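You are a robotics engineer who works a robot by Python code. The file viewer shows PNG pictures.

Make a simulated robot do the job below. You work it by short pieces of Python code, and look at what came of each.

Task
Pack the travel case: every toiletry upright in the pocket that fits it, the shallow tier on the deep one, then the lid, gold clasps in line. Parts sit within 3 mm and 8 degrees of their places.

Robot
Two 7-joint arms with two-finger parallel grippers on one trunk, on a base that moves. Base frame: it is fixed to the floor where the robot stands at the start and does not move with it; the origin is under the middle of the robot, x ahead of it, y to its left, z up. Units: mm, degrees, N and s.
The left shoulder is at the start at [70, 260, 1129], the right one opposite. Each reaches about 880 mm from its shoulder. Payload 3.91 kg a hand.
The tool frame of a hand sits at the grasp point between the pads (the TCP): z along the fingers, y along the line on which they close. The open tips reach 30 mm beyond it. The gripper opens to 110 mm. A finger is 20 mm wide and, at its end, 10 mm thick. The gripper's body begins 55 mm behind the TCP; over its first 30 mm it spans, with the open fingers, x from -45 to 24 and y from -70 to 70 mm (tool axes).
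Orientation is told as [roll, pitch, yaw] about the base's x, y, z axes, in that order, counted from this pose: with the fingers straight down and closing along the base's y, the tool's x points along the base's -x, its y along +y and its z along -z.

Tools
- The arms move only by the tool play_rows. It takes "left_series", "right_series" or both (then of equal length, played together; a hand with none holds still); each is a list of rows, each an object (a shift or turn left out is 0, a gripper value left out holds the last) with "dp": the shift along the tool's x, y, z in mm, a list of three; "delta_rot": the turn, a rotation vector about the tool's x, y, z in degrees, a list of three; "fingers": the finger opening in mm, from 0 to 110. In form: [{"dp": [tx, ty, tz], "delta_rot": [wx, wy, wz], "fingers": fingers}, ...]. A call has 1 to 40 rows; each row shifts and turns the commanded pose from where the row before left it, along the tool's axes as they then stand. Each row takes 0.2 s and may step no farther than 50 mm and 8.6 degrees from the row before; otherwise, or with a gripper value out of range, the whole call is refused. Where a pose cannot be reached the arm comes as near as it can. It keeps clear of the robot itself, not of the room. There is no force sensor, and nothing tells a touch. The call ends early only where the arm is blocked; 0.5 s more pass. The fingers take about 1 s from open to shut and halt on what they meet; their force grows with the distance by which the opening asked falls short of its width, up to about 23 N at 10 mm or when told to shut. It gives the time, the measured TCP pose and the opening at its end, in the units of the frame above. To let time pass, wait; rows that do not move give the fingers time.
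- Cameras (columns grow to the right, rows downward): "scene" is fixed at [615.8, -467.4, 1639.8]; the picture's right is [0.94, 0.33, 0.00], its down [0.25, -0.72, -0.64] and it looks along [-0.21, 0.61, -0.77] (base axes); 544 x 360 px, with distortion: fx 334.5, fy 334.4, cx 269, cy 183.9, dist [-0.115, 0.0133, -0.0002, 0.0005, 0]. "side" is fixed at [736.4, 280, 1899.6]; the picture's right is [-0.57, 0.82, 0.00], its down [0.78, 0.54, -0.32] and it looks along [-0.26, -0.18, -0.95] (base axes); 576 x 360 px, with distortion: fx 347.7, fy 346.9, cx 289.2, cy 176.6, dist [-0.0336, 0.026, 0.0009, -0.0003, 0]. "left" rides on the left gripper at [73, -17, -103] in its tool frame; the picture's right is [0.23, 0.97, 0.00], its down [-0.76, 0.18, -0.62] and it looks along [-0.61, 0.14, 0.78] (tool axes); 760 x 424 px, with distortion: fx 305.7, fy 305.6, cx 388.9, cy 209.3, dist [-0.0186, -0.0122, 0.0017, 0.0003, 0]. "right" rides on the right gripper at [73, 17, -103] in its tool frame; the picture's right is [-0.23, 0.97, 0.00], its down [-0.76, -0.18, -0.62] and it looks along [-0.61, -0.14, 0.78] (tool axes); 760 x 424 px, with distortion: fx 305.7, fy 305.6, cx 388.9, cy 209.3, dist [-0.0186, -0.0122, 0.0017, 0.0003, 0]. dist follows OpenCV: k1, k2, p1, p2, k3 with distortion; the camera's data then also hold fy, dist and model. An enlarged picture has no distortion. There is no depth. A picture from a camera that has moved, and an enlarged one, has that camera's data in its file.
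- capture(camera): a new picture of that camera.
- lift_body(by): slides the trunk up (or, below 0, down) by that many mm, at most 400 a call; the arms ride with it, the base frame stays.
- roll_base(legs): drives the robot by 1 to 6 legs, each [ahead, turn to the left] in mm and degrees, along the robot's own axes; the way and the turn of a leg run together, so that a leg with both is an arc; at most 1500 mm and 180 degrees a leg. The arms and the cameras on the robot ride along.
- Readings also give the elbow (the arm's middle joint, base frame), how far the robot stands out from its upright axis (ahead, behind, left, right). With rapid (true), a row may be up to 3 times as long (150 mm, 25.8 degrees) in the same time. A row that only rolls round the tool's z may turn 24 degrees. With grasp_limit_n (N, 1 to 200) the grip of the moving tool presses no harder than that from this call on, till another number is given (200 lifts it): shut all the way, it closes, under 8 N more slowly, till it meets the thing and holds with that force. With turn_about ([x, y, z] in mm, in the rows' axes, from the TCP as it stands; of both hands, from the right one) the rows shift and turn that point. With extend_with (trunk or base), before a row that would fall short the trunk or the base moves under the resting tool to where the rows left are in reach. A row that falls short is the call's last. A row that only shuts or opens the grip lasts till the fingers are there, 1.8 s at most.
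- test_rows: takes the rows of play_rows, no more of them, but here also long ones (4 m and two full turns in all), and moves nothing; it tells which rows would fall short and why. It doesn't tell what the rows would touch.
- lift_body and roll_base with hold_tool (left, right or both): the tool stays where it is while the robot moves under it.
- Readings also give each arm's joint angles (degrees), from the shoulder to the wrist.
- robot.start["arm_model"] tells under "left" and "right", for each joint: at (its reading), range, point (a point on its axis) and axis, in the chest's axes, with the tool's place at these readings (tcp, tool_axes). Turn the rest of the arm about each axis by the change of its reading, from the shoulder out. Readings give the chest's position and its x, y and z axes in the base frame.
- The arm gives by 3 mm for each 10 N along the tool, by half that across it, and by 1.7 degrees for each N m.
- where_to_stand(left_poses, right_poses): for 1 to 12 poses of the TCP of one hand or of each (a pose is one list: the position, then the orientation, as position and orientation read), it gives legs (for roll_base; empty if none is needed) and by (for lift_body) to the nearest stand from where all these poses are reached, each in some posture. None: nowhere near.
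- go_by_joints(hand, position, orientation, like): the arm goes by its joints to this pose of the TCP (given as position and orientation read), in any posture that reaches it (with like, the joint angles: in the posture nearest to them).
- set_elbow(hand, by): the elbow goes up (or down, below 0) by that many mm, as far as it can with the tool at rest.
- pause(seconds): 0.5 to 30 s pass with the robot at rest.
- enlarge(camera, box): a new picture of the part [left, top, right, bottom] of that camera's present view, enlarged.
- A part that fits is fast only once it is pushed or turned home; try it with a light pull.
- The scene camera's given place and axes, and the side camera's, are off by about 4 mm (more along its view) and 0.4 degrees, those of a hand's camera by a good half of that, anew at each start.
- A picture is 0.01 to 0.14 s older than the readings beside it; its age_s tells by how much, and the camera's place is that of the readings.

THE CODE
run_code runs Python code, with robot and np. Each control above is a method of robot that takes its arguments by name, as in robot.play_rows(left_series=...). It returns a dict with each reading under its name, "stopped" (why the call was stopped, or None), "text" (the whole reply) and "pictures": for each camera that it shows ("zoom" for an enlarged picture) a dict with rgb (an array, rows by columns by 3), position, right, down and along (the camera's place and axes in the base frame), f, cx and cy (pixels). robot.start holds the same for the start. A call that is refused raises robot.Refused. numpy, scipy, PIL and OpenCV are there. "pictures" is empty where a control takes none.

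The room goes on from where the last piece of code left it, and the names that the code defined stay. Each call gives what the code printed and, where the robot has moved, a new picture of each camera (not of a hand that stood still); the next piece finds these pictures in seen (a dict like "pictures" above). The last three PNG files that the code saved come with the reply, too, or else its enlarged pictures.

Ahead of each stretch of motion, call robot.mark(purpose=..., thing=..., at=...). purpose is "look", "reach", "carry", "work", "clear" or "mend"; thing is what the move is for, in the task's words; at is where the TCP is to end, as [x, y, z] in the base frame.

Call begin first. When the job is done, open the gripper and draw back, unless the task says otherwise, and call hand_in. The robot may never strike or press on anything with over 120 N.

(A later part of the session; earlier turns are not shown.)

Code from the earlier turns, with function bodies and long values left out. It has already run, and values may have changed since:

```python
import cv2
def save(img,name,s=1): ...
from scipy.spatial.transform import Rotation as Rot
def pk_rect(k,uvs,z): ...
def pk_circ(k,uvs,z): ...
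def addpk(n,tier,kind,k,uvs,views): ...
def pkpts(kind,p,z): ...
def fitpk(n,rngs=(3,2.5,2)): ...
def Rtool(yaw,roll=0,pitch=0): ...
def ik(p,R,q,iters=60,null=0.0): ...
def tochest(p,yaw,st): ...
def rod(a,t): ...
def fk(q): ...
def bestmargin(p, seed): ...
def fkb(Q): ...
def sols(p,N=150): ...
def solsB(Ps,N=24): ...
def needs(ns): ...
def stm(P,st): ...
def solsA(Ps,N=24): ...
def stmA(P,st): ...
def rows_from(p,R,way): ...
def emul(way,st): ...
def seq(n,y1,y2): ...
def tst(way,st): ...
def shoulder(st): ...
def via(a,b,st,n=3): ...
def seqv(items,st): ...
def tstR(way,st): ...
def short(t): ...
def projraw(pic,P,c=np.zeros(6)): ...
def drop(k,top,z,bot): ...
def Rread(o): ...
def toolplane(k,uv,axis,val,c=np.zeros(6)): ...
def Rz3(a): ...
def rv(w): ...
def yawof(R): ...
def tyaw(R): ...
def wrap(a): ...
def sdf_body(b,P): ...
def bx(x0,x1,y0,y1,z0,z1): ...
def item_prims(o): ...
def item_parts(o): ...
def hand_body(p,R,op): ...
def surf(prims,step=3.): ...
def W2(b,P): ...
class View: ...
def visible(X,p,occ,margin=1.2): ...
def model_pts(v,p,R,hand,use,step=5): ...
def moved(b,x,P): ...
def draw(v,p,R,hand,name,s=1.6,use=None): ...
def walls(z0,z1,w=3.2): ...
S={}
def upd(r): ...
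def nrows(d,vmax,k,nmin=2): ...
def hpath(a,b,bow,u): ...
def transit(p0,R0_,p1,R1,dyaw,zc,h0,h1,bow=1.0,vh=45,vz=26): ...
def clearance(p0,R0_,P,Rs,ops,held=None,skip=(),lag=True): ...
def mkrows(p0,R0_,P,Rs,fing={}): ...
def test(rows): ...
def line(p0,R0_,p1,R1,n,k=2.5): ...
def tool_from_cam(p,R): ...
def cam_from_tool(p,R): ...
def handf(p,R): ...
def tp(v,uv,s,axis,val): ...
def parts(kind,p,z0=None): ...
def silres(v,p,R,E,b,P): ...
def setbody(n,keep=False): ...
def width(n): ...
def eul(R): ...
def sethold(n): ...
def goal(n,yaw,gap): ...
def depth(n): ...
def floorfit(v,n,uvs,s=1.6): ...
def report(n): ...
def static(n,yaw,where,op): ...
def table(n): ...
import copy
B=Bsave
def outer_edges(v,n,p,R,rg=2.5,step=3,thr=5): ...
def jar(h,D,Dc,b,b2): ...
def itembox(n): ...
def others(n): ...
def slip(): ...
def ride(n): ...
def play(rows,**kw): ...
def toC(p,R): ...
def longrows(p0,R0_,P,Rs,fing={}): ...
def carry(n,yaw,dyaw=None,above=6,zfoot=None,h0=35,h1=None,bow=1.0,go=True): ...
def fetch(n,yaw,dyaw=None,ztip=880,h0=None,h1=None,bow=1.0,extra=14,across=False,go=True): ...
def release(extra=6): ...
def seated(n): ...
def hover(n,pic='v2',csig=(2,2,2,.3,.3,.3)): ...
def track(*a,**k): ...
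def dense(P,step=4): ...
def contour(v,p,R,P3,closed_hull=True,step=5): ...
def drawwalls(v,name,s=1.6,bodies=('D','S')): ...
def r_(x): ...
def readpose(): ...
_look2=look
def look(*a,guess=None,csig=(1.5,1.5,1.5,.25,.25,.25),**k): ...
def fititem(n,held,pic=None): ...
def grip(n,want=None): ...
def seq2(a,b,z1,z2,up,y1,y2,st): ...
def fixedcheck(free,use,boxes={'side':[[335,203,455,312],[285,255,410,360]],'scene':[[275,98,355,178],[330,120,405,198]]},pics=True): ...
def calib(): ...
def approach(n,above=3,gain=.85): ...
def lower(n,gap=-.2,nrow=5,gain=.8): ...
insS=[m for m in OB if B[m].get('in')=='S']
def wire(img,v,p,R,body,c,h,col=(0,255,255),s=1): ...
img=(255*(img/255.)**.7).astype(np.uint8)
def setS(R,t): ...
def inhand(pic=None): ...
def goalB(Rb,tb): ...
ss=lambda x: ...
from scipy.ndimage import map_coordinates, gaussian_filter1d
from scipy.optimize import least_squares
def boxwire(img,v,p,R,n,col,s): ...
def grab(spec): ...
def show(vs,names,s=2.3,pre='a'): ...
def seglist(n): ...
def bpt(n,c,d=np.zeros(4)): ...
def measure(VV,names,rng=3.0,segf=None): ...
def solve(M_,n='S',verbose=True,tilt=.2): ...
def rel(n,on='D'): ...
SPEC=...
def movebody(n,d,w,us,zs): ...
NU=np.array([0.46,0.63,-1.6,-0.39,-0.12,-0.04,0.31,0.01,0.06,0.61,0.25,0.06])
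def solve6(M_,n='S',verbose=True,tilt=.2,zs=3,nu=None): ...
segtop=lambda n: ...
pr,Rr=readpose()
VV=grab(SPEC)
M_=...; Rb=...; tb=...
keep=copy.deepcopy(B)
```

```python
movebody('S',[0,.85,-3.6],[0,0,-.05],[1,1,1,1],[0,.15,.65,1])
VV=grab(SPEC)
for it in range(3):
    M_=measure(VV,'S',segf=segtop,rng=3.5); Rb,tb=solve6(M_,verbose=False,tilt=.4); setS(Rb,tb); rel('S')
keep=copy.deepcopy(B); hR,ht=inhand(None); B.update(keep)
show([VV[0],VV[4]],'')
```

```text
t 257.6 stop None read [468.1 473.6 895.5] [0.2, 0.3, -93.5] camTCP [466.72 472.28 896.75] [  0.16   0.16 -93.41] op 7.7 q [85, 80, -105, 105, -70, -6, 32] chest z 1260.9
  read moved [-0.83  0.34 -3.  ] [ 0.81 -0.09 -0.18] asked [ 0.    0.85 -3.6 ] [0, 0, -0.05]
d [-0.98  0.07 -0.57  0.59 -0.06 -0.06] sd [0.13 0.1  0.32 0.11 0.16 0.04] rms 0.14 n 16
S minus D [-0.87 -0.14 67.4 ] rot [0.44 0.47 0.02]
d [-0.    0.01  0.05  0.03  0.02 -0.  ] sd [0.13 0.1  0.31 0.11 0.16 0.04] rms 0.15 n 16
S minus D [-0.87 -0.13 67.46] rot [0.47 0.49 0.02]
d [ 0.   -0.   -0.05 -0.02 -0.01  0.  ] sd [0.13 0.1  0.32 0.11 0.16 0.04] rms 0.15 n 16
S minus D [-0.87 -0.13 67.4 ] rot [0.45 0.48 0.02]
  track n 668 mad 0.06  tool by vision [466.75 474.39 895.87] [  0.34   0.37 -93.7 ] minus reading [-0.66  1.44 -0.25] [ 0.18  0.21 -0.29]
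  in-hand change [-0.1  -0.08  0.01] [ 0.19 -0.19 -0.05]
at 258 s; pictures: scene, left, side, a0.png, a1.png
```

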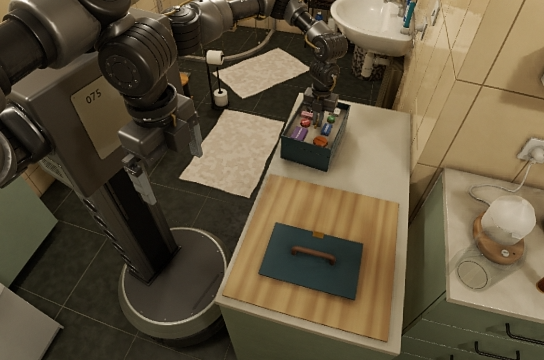

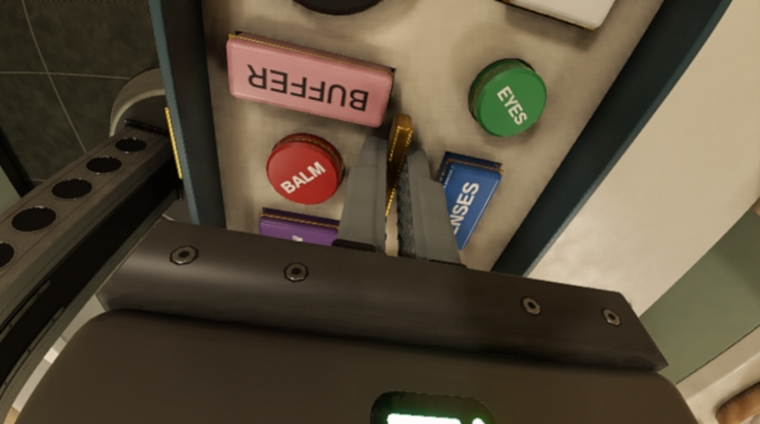

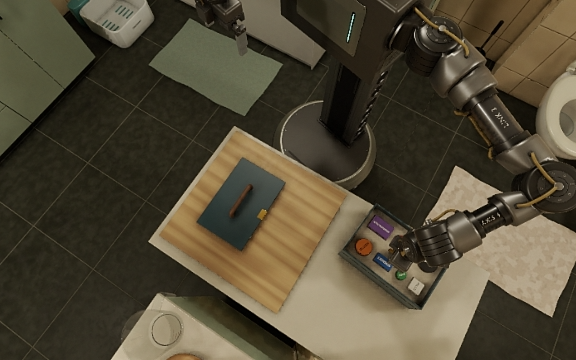

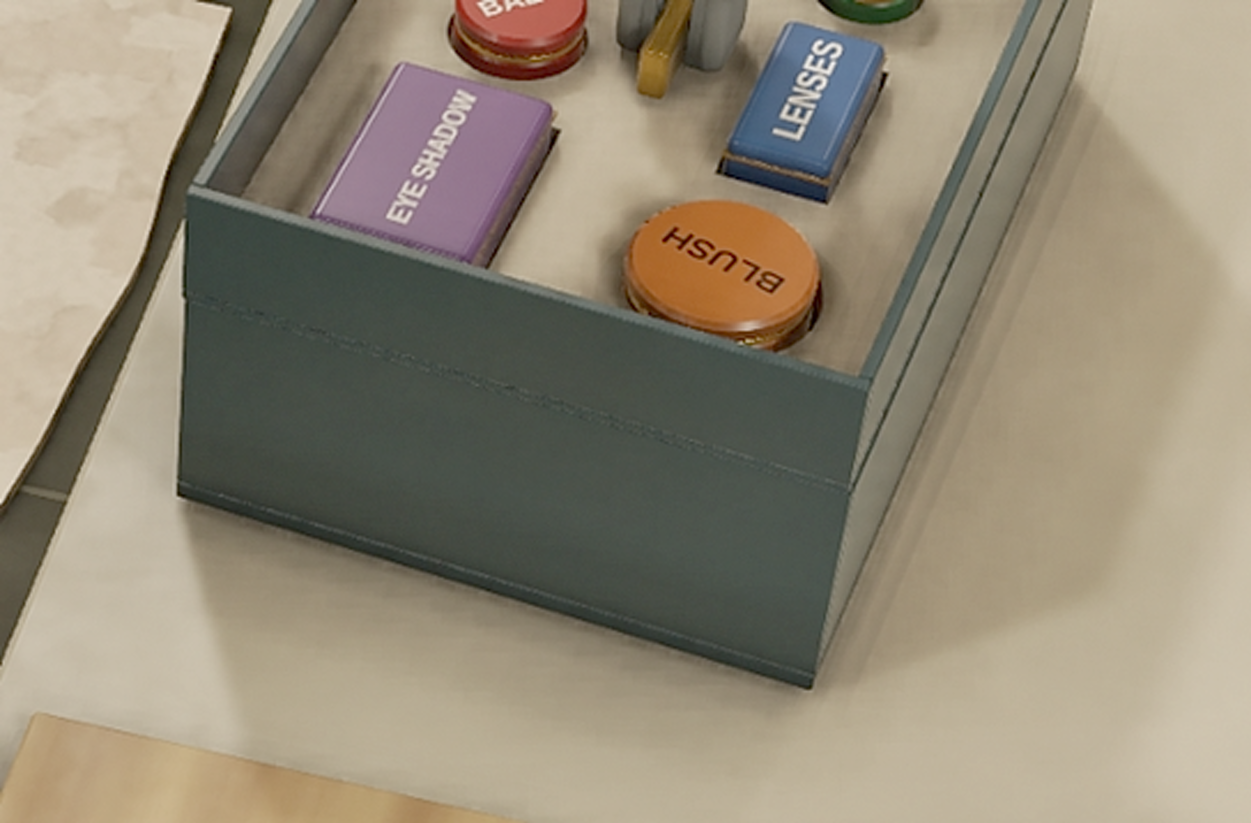

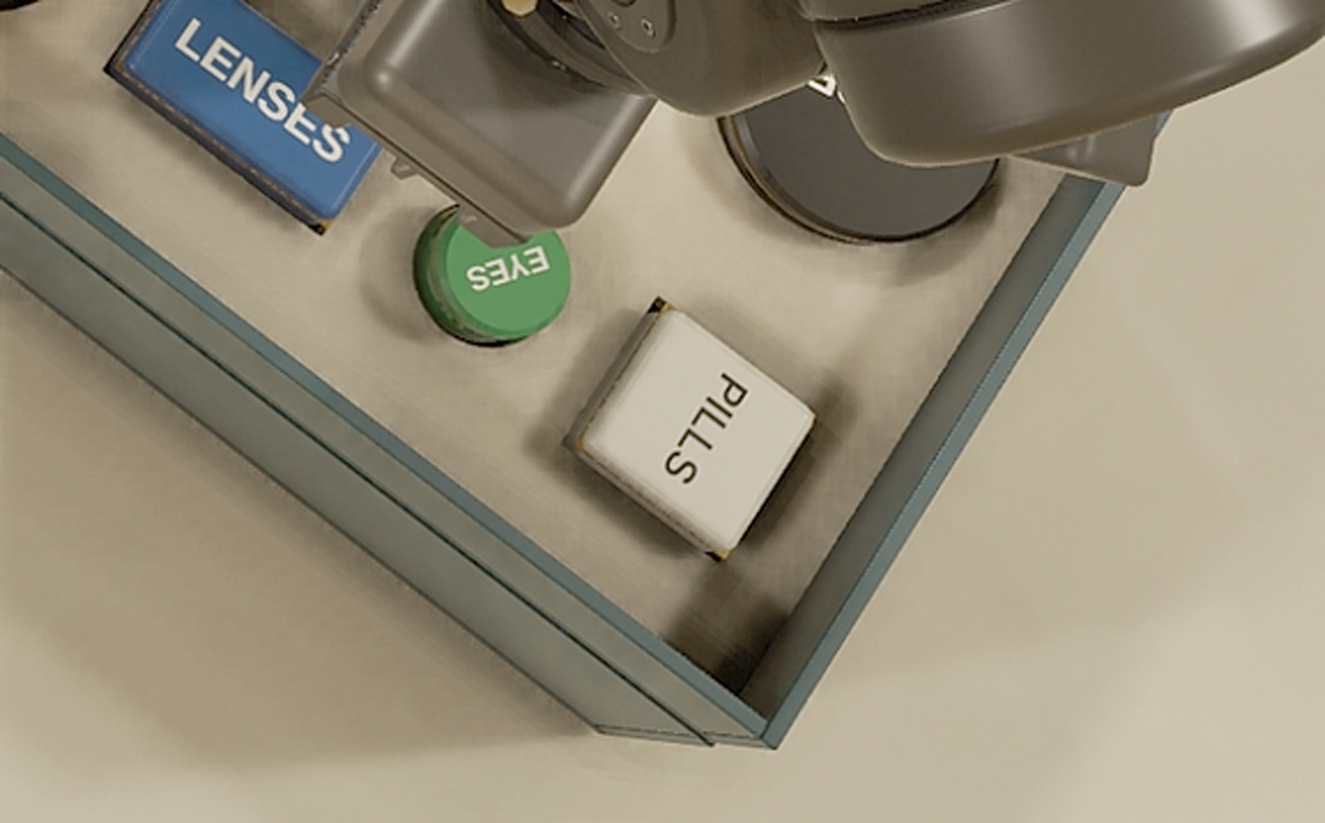

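```python
movebody('S',[.3,0,-1.3],[0,0,0],[1],[1])
robot.mark(purpose='clear',thing='shallow tier',at=S['pt'].round().tolist())
play([{'fingers':16.0}]); S['held']=None
VV=grab(SPEC)
for it in range(3):
    M_=measure(VV,'S',segf=segtop,rng=3.5); Rb,tb=solve6(M_,verbose=False,tilt=.4); setS(Rb,tb); rel('S')
show([VV[0],VV[1],VV[4]],'')
```

```text
t 257.9 stop None read [468.1 473.8 895.5] [0.2, 0.3, -93.5] camTCP [466.71 472.47 896.76] [  0.15   0.15 -93.4 ] op 7.7 q [84, 80, -105, 105, -70, -6, 31] chest z 1259.8
  read moved [-0.    0.19  0.  ] [-0.    0.01  0.  ] asked [ 0.3  0.  -1.3] [0, 0, 0]
t 258.9 stop None read [468.5 474.  895.2] [0.4, -0.1, -93.6] camTCP [468.96 473.6  894.76] [  0.34  -0.05 -93.39] op 15.5 q [84, 80, -105, 105, -70, -6, 31] chest z 1259.8
d [-0.21  0.26  1.24  0.02 -0.03  0.02] sd [0.13 0.1  0.32 0.11 0.16 0.04] rms 0.14 n 16
S minus D [-0.78  0.13 67.34] rot [0.47 0.45 0.04]
d [ 0.01 -0.02  0.   -0.01 -0.01  0.  ] sd [0.14 0.1  0.31 0.11 0.16 0.04] rms 0.15 n 16
S minus D [-0.77  0.11 67.34] rot [0.46 0.44 0.04]
d [-0.01  0.   -0.05 -0.02  0.   -0.  ] sd [0.14 0.1  0.32 0.11 0.16 0.04] rms 0.15 n 16
S minus D [-0.78  0.11 67.29] rot [0.44 0.45 0.04]
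at 259 s; pictures: scene, left, side, a0.png, a1.png, a2.png
```

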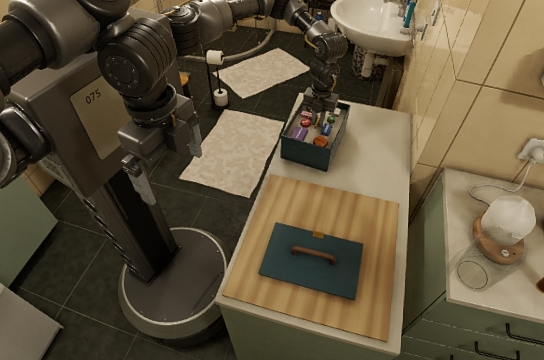

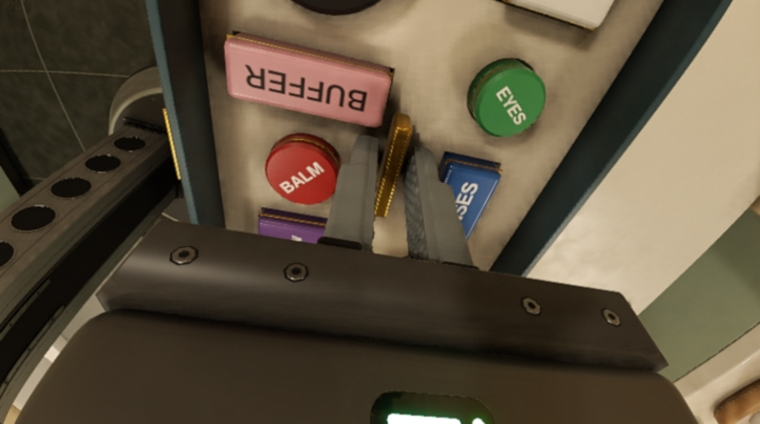

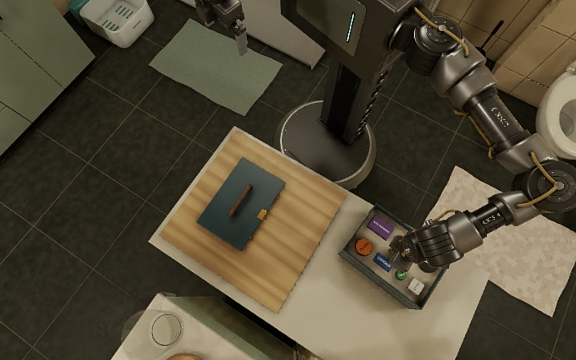

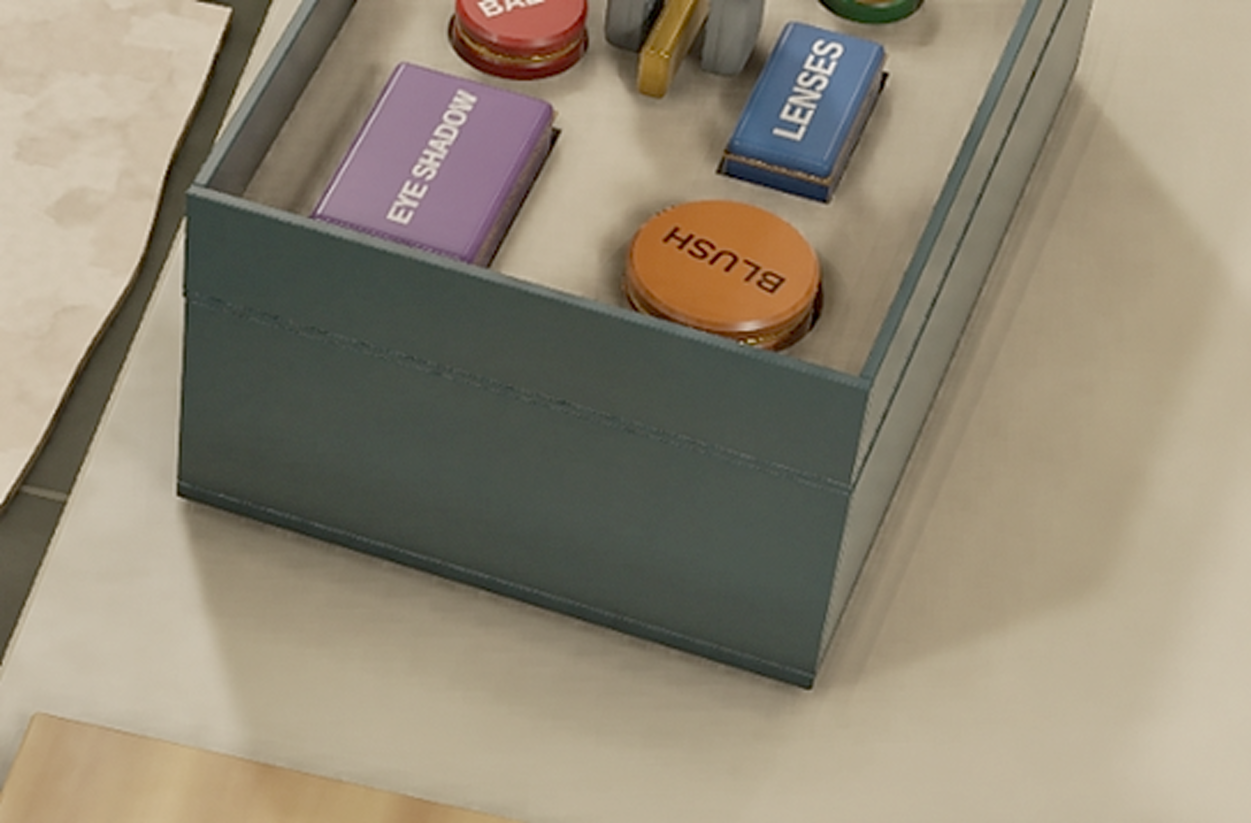

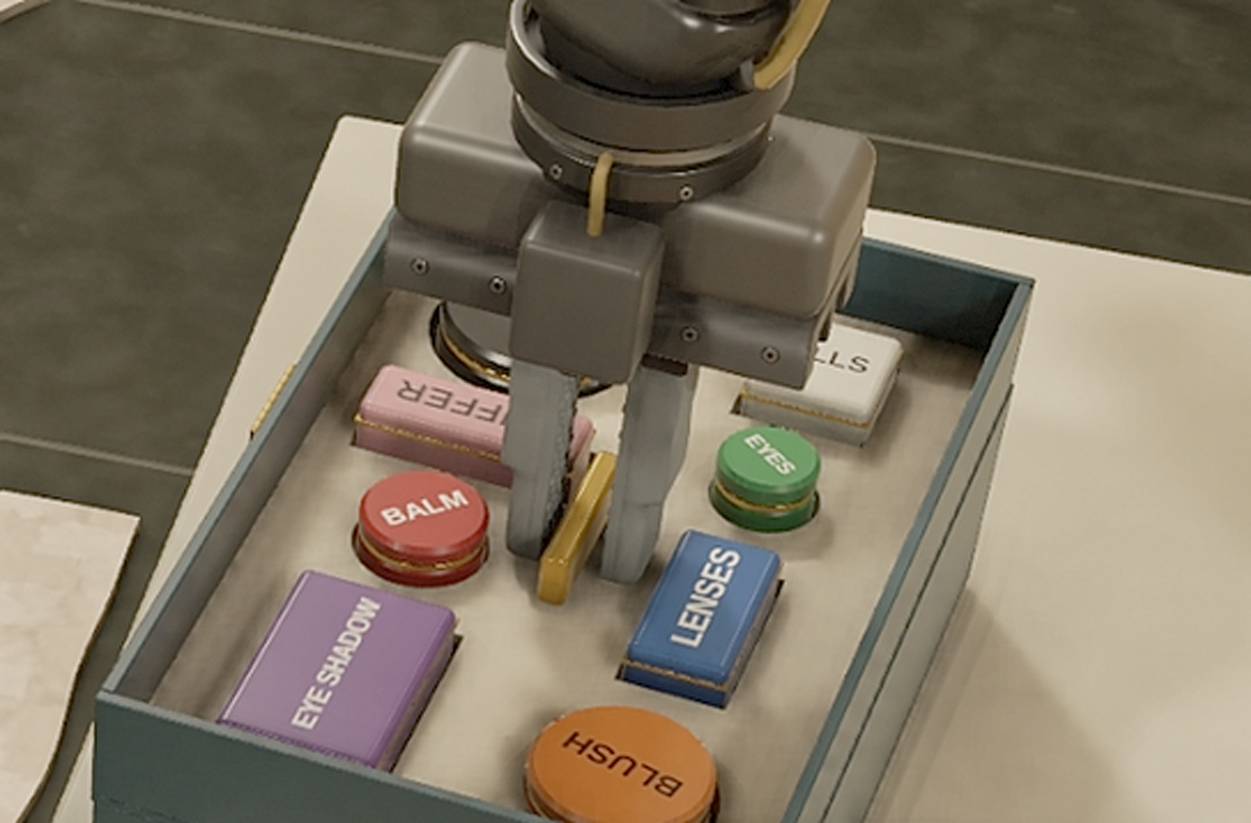

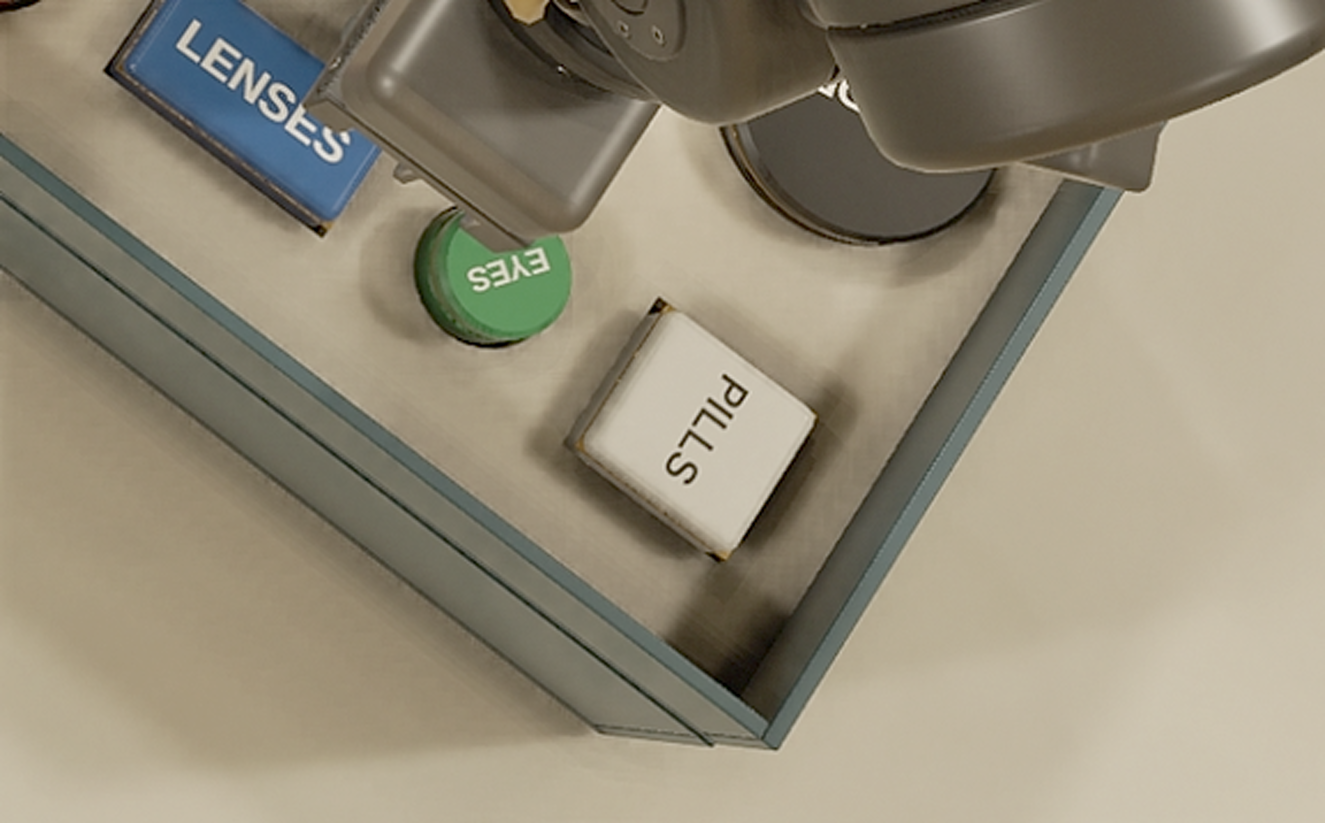

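```python
tS=B['D']['t']+[-.7,.1,67.4]; setS(Rz3(yawof(B['D']['R'])+.04),tS)
pr,Rr=readpose()
_look2(free={m:np.array([1,1,.5,.3,.3,1]) for m in insS},use=['S']+insS,guess=(pr,Rr),csig=(1.5,1.5,1.5,1,1,1),rngs=(4,3,2,1.5,.8,.6),pic='v1')
for m in insS: 
    report(m)
v=View('left',[230,0,660,240]); save((255*(v.rgb/255.)**.7).astype(np.uint8),'a0.png',1.6)
print(B['L']['rims'].keys())
vl=grab([('side',[192,150,292,255]),('scene',[252,215,368,305])]); show(vl,'L',pre='b')
```

```text
track n 616 mad 0.06  tool by vision [467.82 475.29 894.4 ] [  0.46  -0.02 -93.68] minus reading [-0.91  1.49 -0.58] [ 0.12  0.03 -0.28]
   lenses off pocket centre/floor [0.4  0.5  0.03] yaw 90.5
   shadow off pocket centre/floor [-0.89  1.3  -0.05] yaw 90.5
   buffer off pocket centre/floor [ 0.27 -0.55  0.36] yaw -0.3
   pills off pocket centre/floor [-0.91  0.08  0.29] yaw 90.2
   powder off pocket centre/floor [-0.95 -0.01 -0.05] yaw -65.1
   blush off pocket centre/floor [-0.7   0.17  0.38] yaw -1.2
   balm off pocket centre/floor [ 0.2  -1.14 -0.35] yaw 43.5
   eyes off pocket centre/floor [ 0.62 -0.08 -0.49] yaw 38.5
dict_keys(['top'])
at 259 s; pictures: a0.png, b0.png, b1.png
```

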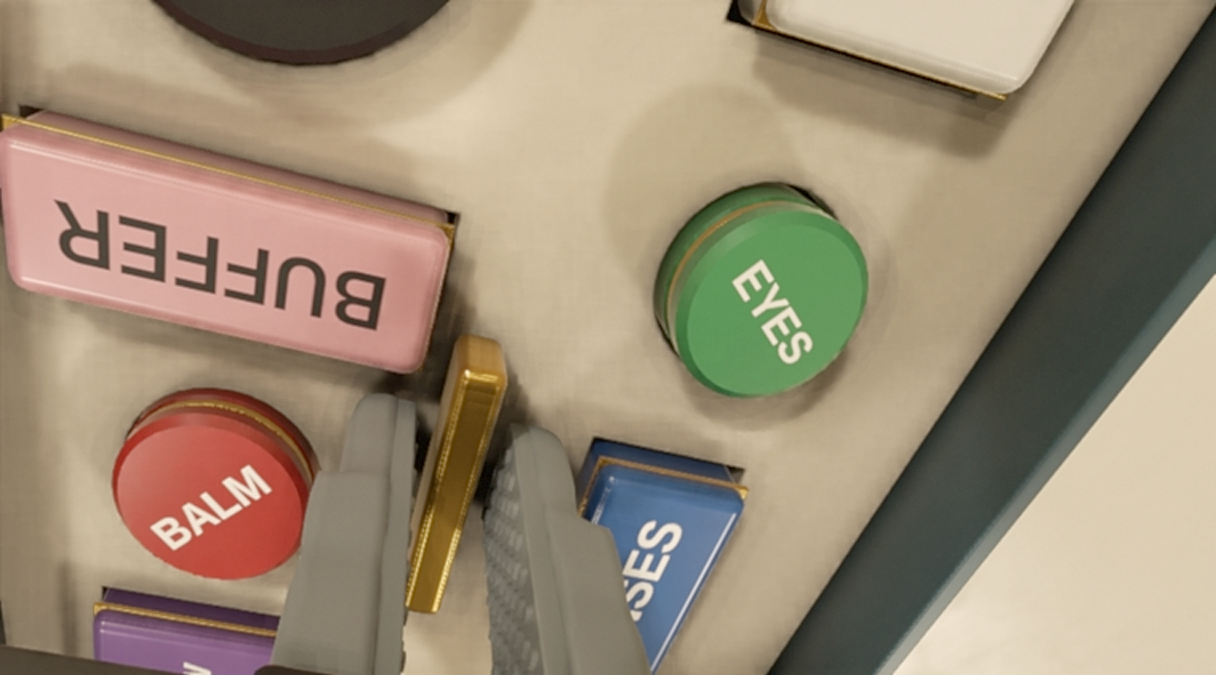

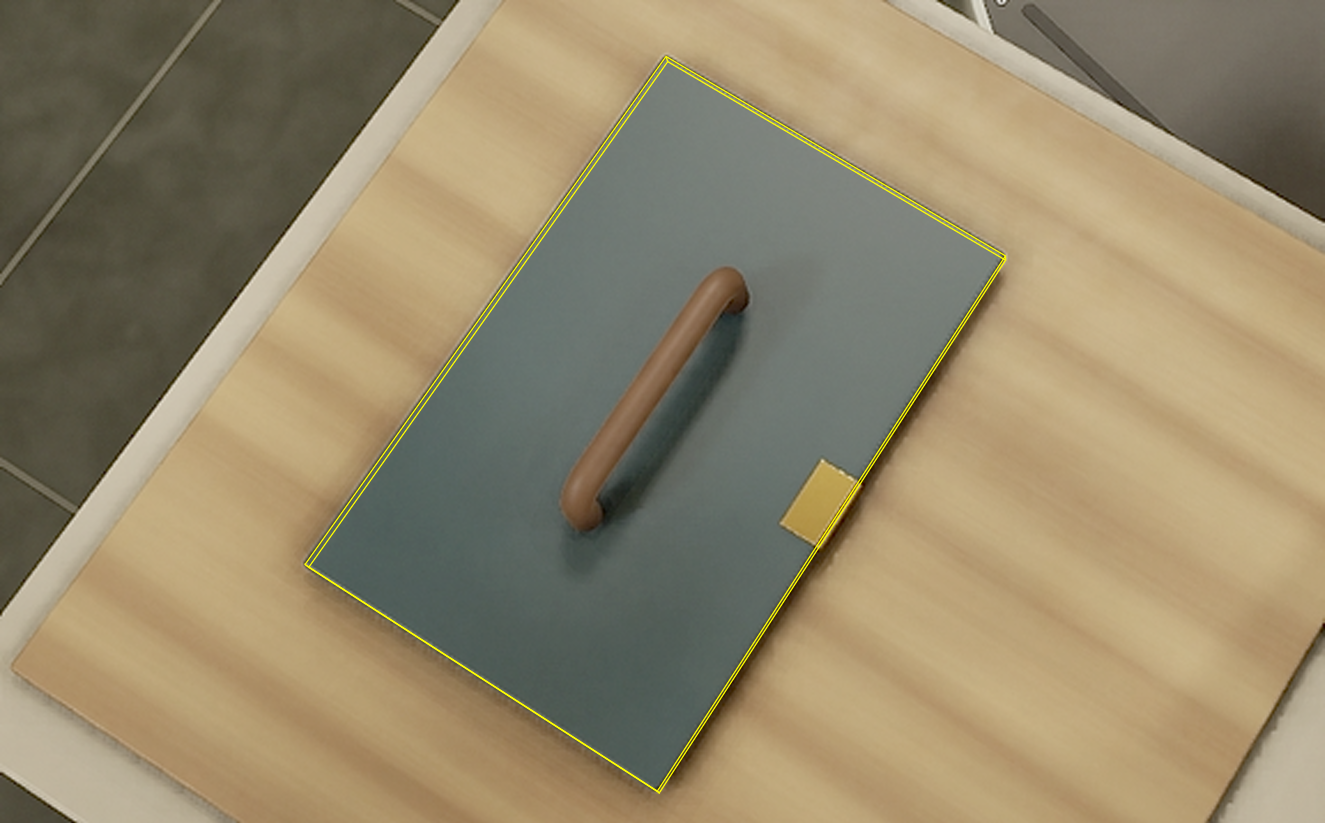

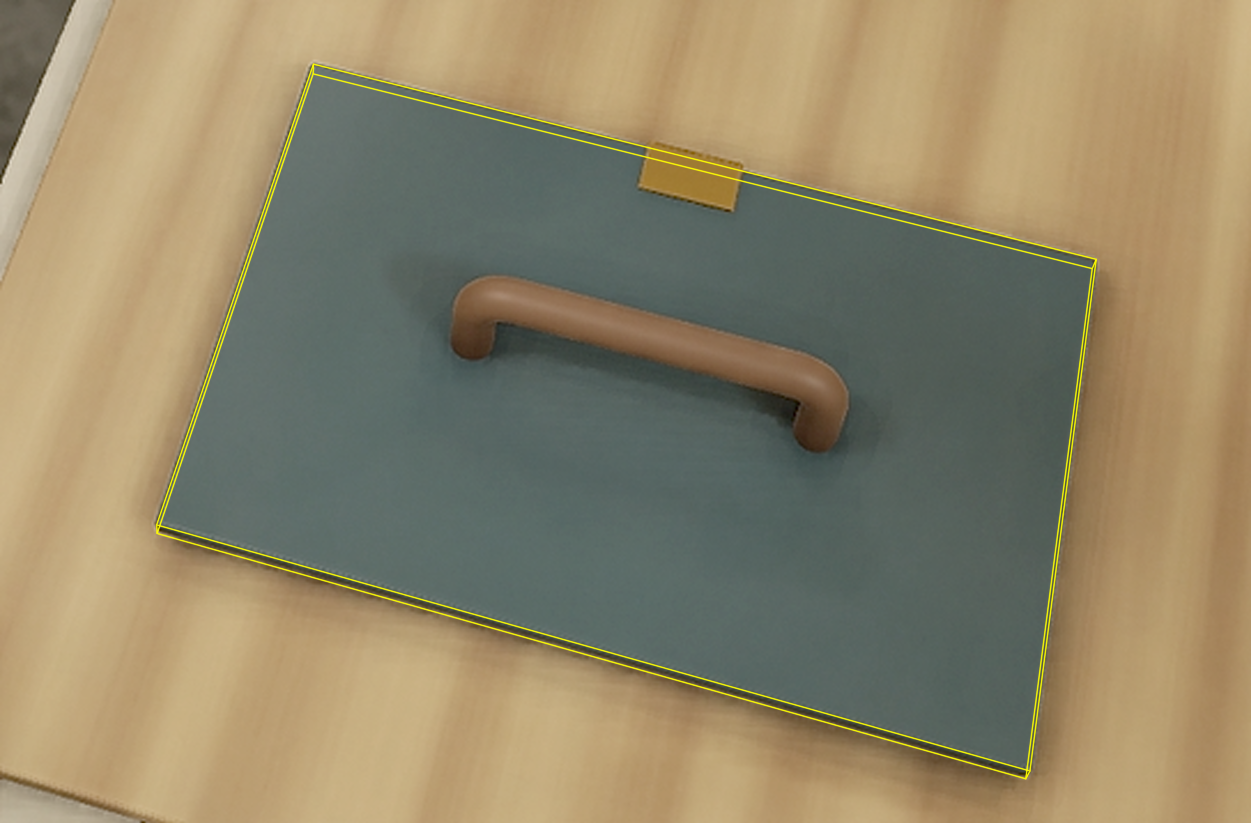

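```python
def baredges(v,body,c,ys=np.linspace(-35,35,40)):
    X=W2(body,np.c_[np.full_like(ys,c[0]),ys,np.full_like(ys,c[1])]); q=v.proj(X,v.p,v.R); t=q[-1]-q[0]; t/=np.linalg.norm(t); nn=np.array([-t[1],t[0]])
    k=v.f/((X.mean(0)-v.p)@v.R)[2]; s=np.arange(-14*k,14*k,.1); pts=q[:,None]+s[None,:,None]*nn
    F=v.rgb[...,0].astype(np.float32)/(v.rgb[...,1].astype(np.float32)+5)
    pf=map_coordinates(F,[pts[...,1],pts[...,0]],order=1).mean(0); g=gaussian_filter1d(pf,6,order=1)
    a,b=s[g.argmax()],s[g.argmin()]; return q.mean(0)+nn*(a+b)/2,nn,(b-a)/k
ob=[baredges(v,B['L'],(0,45)) for v in vl]
f=lambda c:[(v.proj(W2(B['L'],np.array([[c[0],0,c[1]]])),v.p,v.R)[0]-q)@nn for v,(q,nn,d) in zip(vl,ob)]
c=least_squares(f,[0,45]).x; print('bar x,z in lid',c,'dia',[o[2] for o in ob])
B['L']['prims']=[B['L']['prims'][0],('b',np.array([c[0],0,(11+c[1]+7)/2]),np.array([7.,63,(c[1]+7-11)/2]))]
p0,R0_=S['pt'],S['Rt']; yL=yawof(B['L']['R'])-270; p1=W2(B['L'],np.array([c[0],0,c[1]+13])); R1=Rtool(yL)
def spline(pts,n,ease=(3,4)):
    from scipy.interpolate import PchipInterpolator
    pts=np.array(pts,float); d=np.r_[0,np.cumsum(np.linalg.norm(np.diff(pts,axis=0),axis=1))]; f=PchipInterpolator(d,pts)
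    dd=np.linspace(0,d[-1],600); X=f(dd); L=np.r_[0,np.cumsum(np.linalg.norm(np.diff(X,axis=0),axis=1))]
    i=np.arange(n); ramp=np.minimum(1,np.minimum((i+.6)/ease[0],(n-i-.55)/ease[1])); u=np.cumsum(ramp)/ramp.sum()
    return f(np.interp(u*L[-1],L,dd))
lerp=lambda a,b,w,z:np.r_[a[:2]+(b[:2]-a[:2])*w,z]
P=spline([p0,lerp(p0,p1,0,918),lerp(p0,p1,.05,942),lerp(p0,p1,.17,950),lerp(p0,p1,.42,946),lerp(p0,p1,.8,915),lerp(p0,p1,.97,893),lerp(p0,p1,1,870),p1],19)
w=np.linalg.norm(P[:,:2]-p0[:2],axis=1)/np.linalg.norm((p1-p0)[:2]); dy=wrap(yL-tyaw(R0_)); resid=Rot.from_matrix(R1@(Rz3(dy)@R0_).T).as_rotvec()
Rs=[Rot.from_rotvec(resid*x).as_matrix()@Rz3(dy*x)@R0_ for x in w]
rows=longrows(p0,R0_,P,Rs,{5:40}); ops=[16]*5+[40]*14
print(np.c_[P,w*dy].round(1)); print(max(np.linalg.norm(r['dp']) for r in rows),max(np.linalg.norm(r['delta_rot']) for r in rows))
print(test(rows),clearance(p0,R0_,list(P),Rs,ops))
```

```text
bar x,z in lid [-0.51 44.86] dia [np.float64(13.399755984531152), np.float64(14.008711719504966)]
[[467.8 475.3 901.9  -0. ]
 [468.  474.6 921.8  -0.1]
 [473.7 450.9 942.   -4.2]
 [482.3 415.1 948.7 -10.3]
 [491.1 378.7 949.9 -16.5]
 [499.8 342.3 949.2 -22.7]
 [508.6 305.8 947.8 -29. ]
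 [517.3 269.4 946.  -35.2]
 [526.1 233.1 942.8 -41.4]
 [534.8 197.  937.6 -47.6]
 [543.4 161.2 931.  -53.7]
 [552.  125.4 923.7 -59.8]
 [560.6  89.7 916.  -65.9]
 [569.2  53.9 909.2 -72. ]
 [577.7  18.5 900.7 -78.1]
 [583.9  -7.4 883.4 -82.5]
 [585.2 -12.6 861.7 -83.4]
 [585.2 -12.6 848.1 -83.4]
 [585.2 -12.6 843.9 -83.4]]
37.608266504585025 6.234224397067429
ok [(3.7, 'hand', 'S', 1), (5.1, 'hand', 'balm', 0), (6.4, 'hand', 'lenses', 1), (8.2, 'hand', 'L', 16), (8.6, 'hand', 'buffer', 0)]
at 259 s; pictures: scene, side
```

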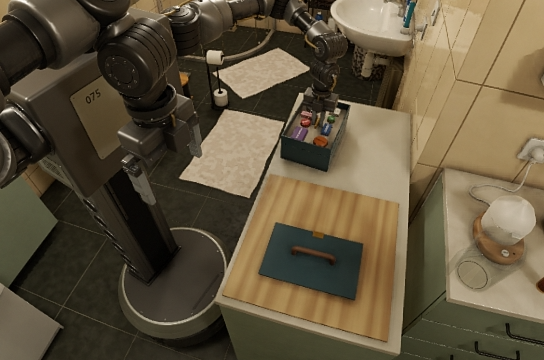

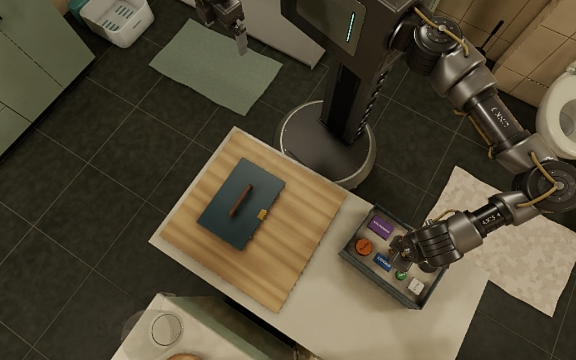

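```python
robot.mark(purpose='reach',thing='lid',at=p1.round().tolist())
r=play(rows); S['goal']=(p1,R1)
pr,Rr=readpose(); print(pr,eul(Rr),'goal',p1,yL)
look(use=['L'],guess=(p1,R1),csig=(2,2,1.5,.3,.3,.3),rngs=(4,2.5,1.5,.8,.6),pic='v0')
print('lid in tool',(B['L']['t']-S['pt'])@S['Rt'],wrap(yawof(B['L']['R'])-tyaw(S['Rt'])))
v=View('left'); img=cv2.resize(v.rgb,None,fx=1.7,fy=1.7,interpolation=cv2.INTER_CUBIC)
boxwire(img,v,S['cp'],S['cR'],'L',(255,255,0),1.7); wire(img,v,S['cp'],S['cR'],B['L'],[c[0],0,c[1]],[7,45,.01],(0,255,255),1.7); save(img,'a0.png')
```

```text
t 263.7 stop None read [584.5 -13.1 846.1] [-0.2, 0.1, -176.7] camTCP [584.88 -13.85 845.81] [  -0.15    0.12 -176.74] op 39.8 q [86, 4, -118, 68, -62, 6, -10] chest z 1257.8
[582.37 -12.67 844.27] [  -0.09    0.02 -176.92] goal [585.19 -12.61 843.86] -177.1
  track n 239 mad 0.07  tool by vision [585.23 -12.94 843.24] [  -0.09    0.04 -177.01] minus reading [ 0.54  0.53 -2.71] [ 0.06 -0.07 -0.27]
lid in tool [-0.06 -0.75 57.24] -90.09475479768702
Traceback (most recent call last):
  File "code117", line 6, in <module>
    v=View('left'); img=cv2.resize(v.rgb,None,fx=1.7,fy=1.7,interpolation=cv2.INTER_CUBIC)
TypeError: 'NoneType' object is not iterable
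at 264 s; pictures: scene, left, side, v0.png
```

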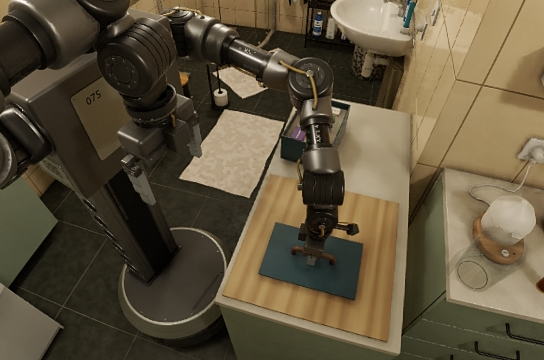

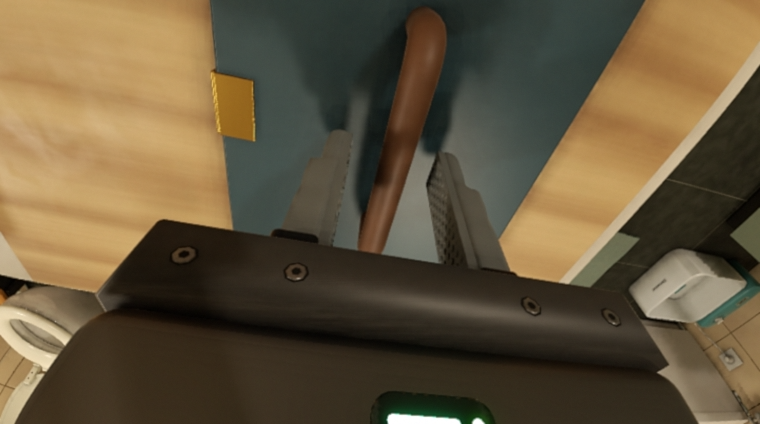

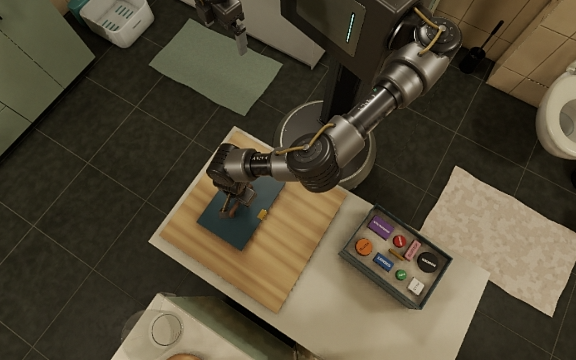

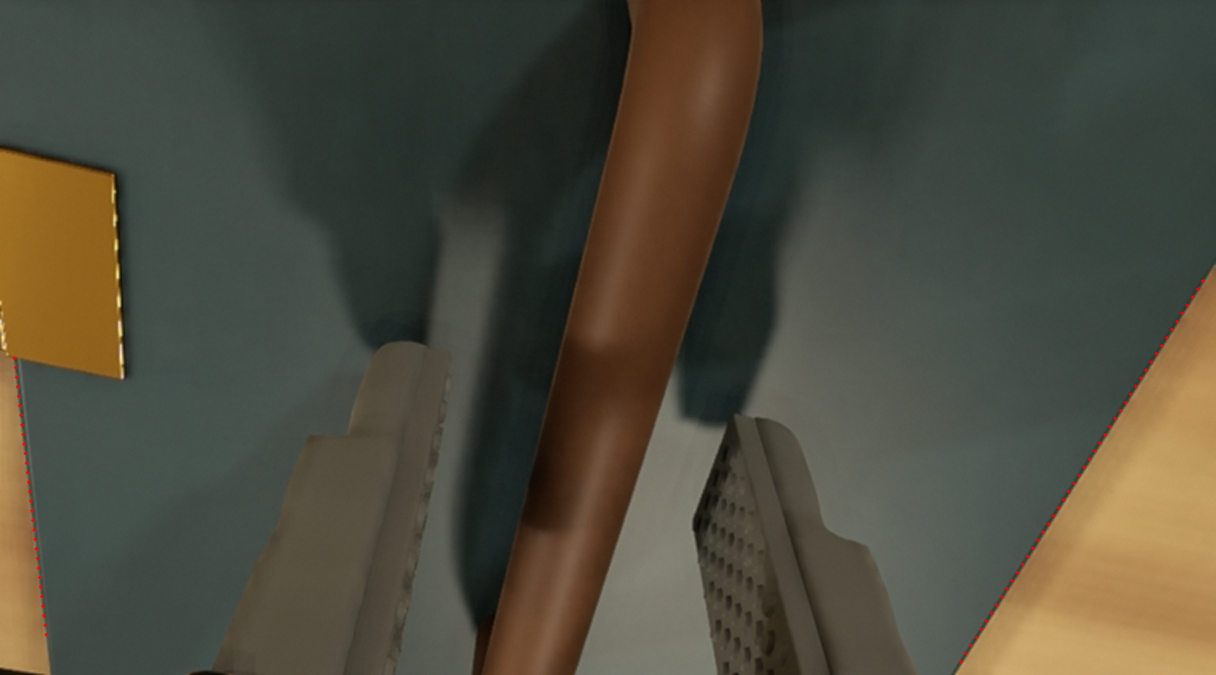

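```python
play([{'fingers':0}])
look(use=['L'],guess=(S['pt'],S['Rt']),csig=(1,1,1,.3,.3,.3),rngs=(3,2,1.5,.8,.6),pic=None)
print('lid in tool',(B['L']['t']-S['pt'])@S['Rt'],wrap(yawof(B['L']['R'])-tyaw(S['Rt'])))
v=View('left',[170,0,570,223]); img=cv2.resize(v.rgb,None,fx=1.7,fy=1.7,interpolation=cv2.INTER_CUBIC)
boxwire(img,v,S['cp'],S['cR'],'L',(255,255,0),1.7); wire(img,v,S['cp'],S['cR'],B['L'],[c[0],0,c[1]],[7,45,.01],(0,255,255),1.7)
wire(img,v,S['cp'],S['cR'],B['L'],[79,0,11.5],[10,15,.5],(255,0,255),1.7); save(img,'a0.png'); vclasp=v
vd=grab([('side',[333,198,455,314])])[0]; save((255*(vd.rgb/255.)**.7).astype(np.uint8),'a1.png',2.4)
```

```text
t 264.5 stop None read [585.3 -14.5 846.8] [-0.3, 0.1, -176.8] camTCP [584.16 -13.18 845.2 ] [  -0.2     0.19 -176.86] op 13.5 q [86, 4, -118, 68, -62, 6, -10] chest z 1257.9
  track n 249 mad 0.07  tool by vision [585.2  -12.55 843.55] [  -0.17    0.05 -177.05] minus reading [ 0.47  1.29 -2.45] [ 0.03 -0.14 -0.19]
lid in tool [-0.06 -0.28 57.55] -90.05138884224459
at 265 s; pictures: scene, left, side, a0.png, a1.png
```

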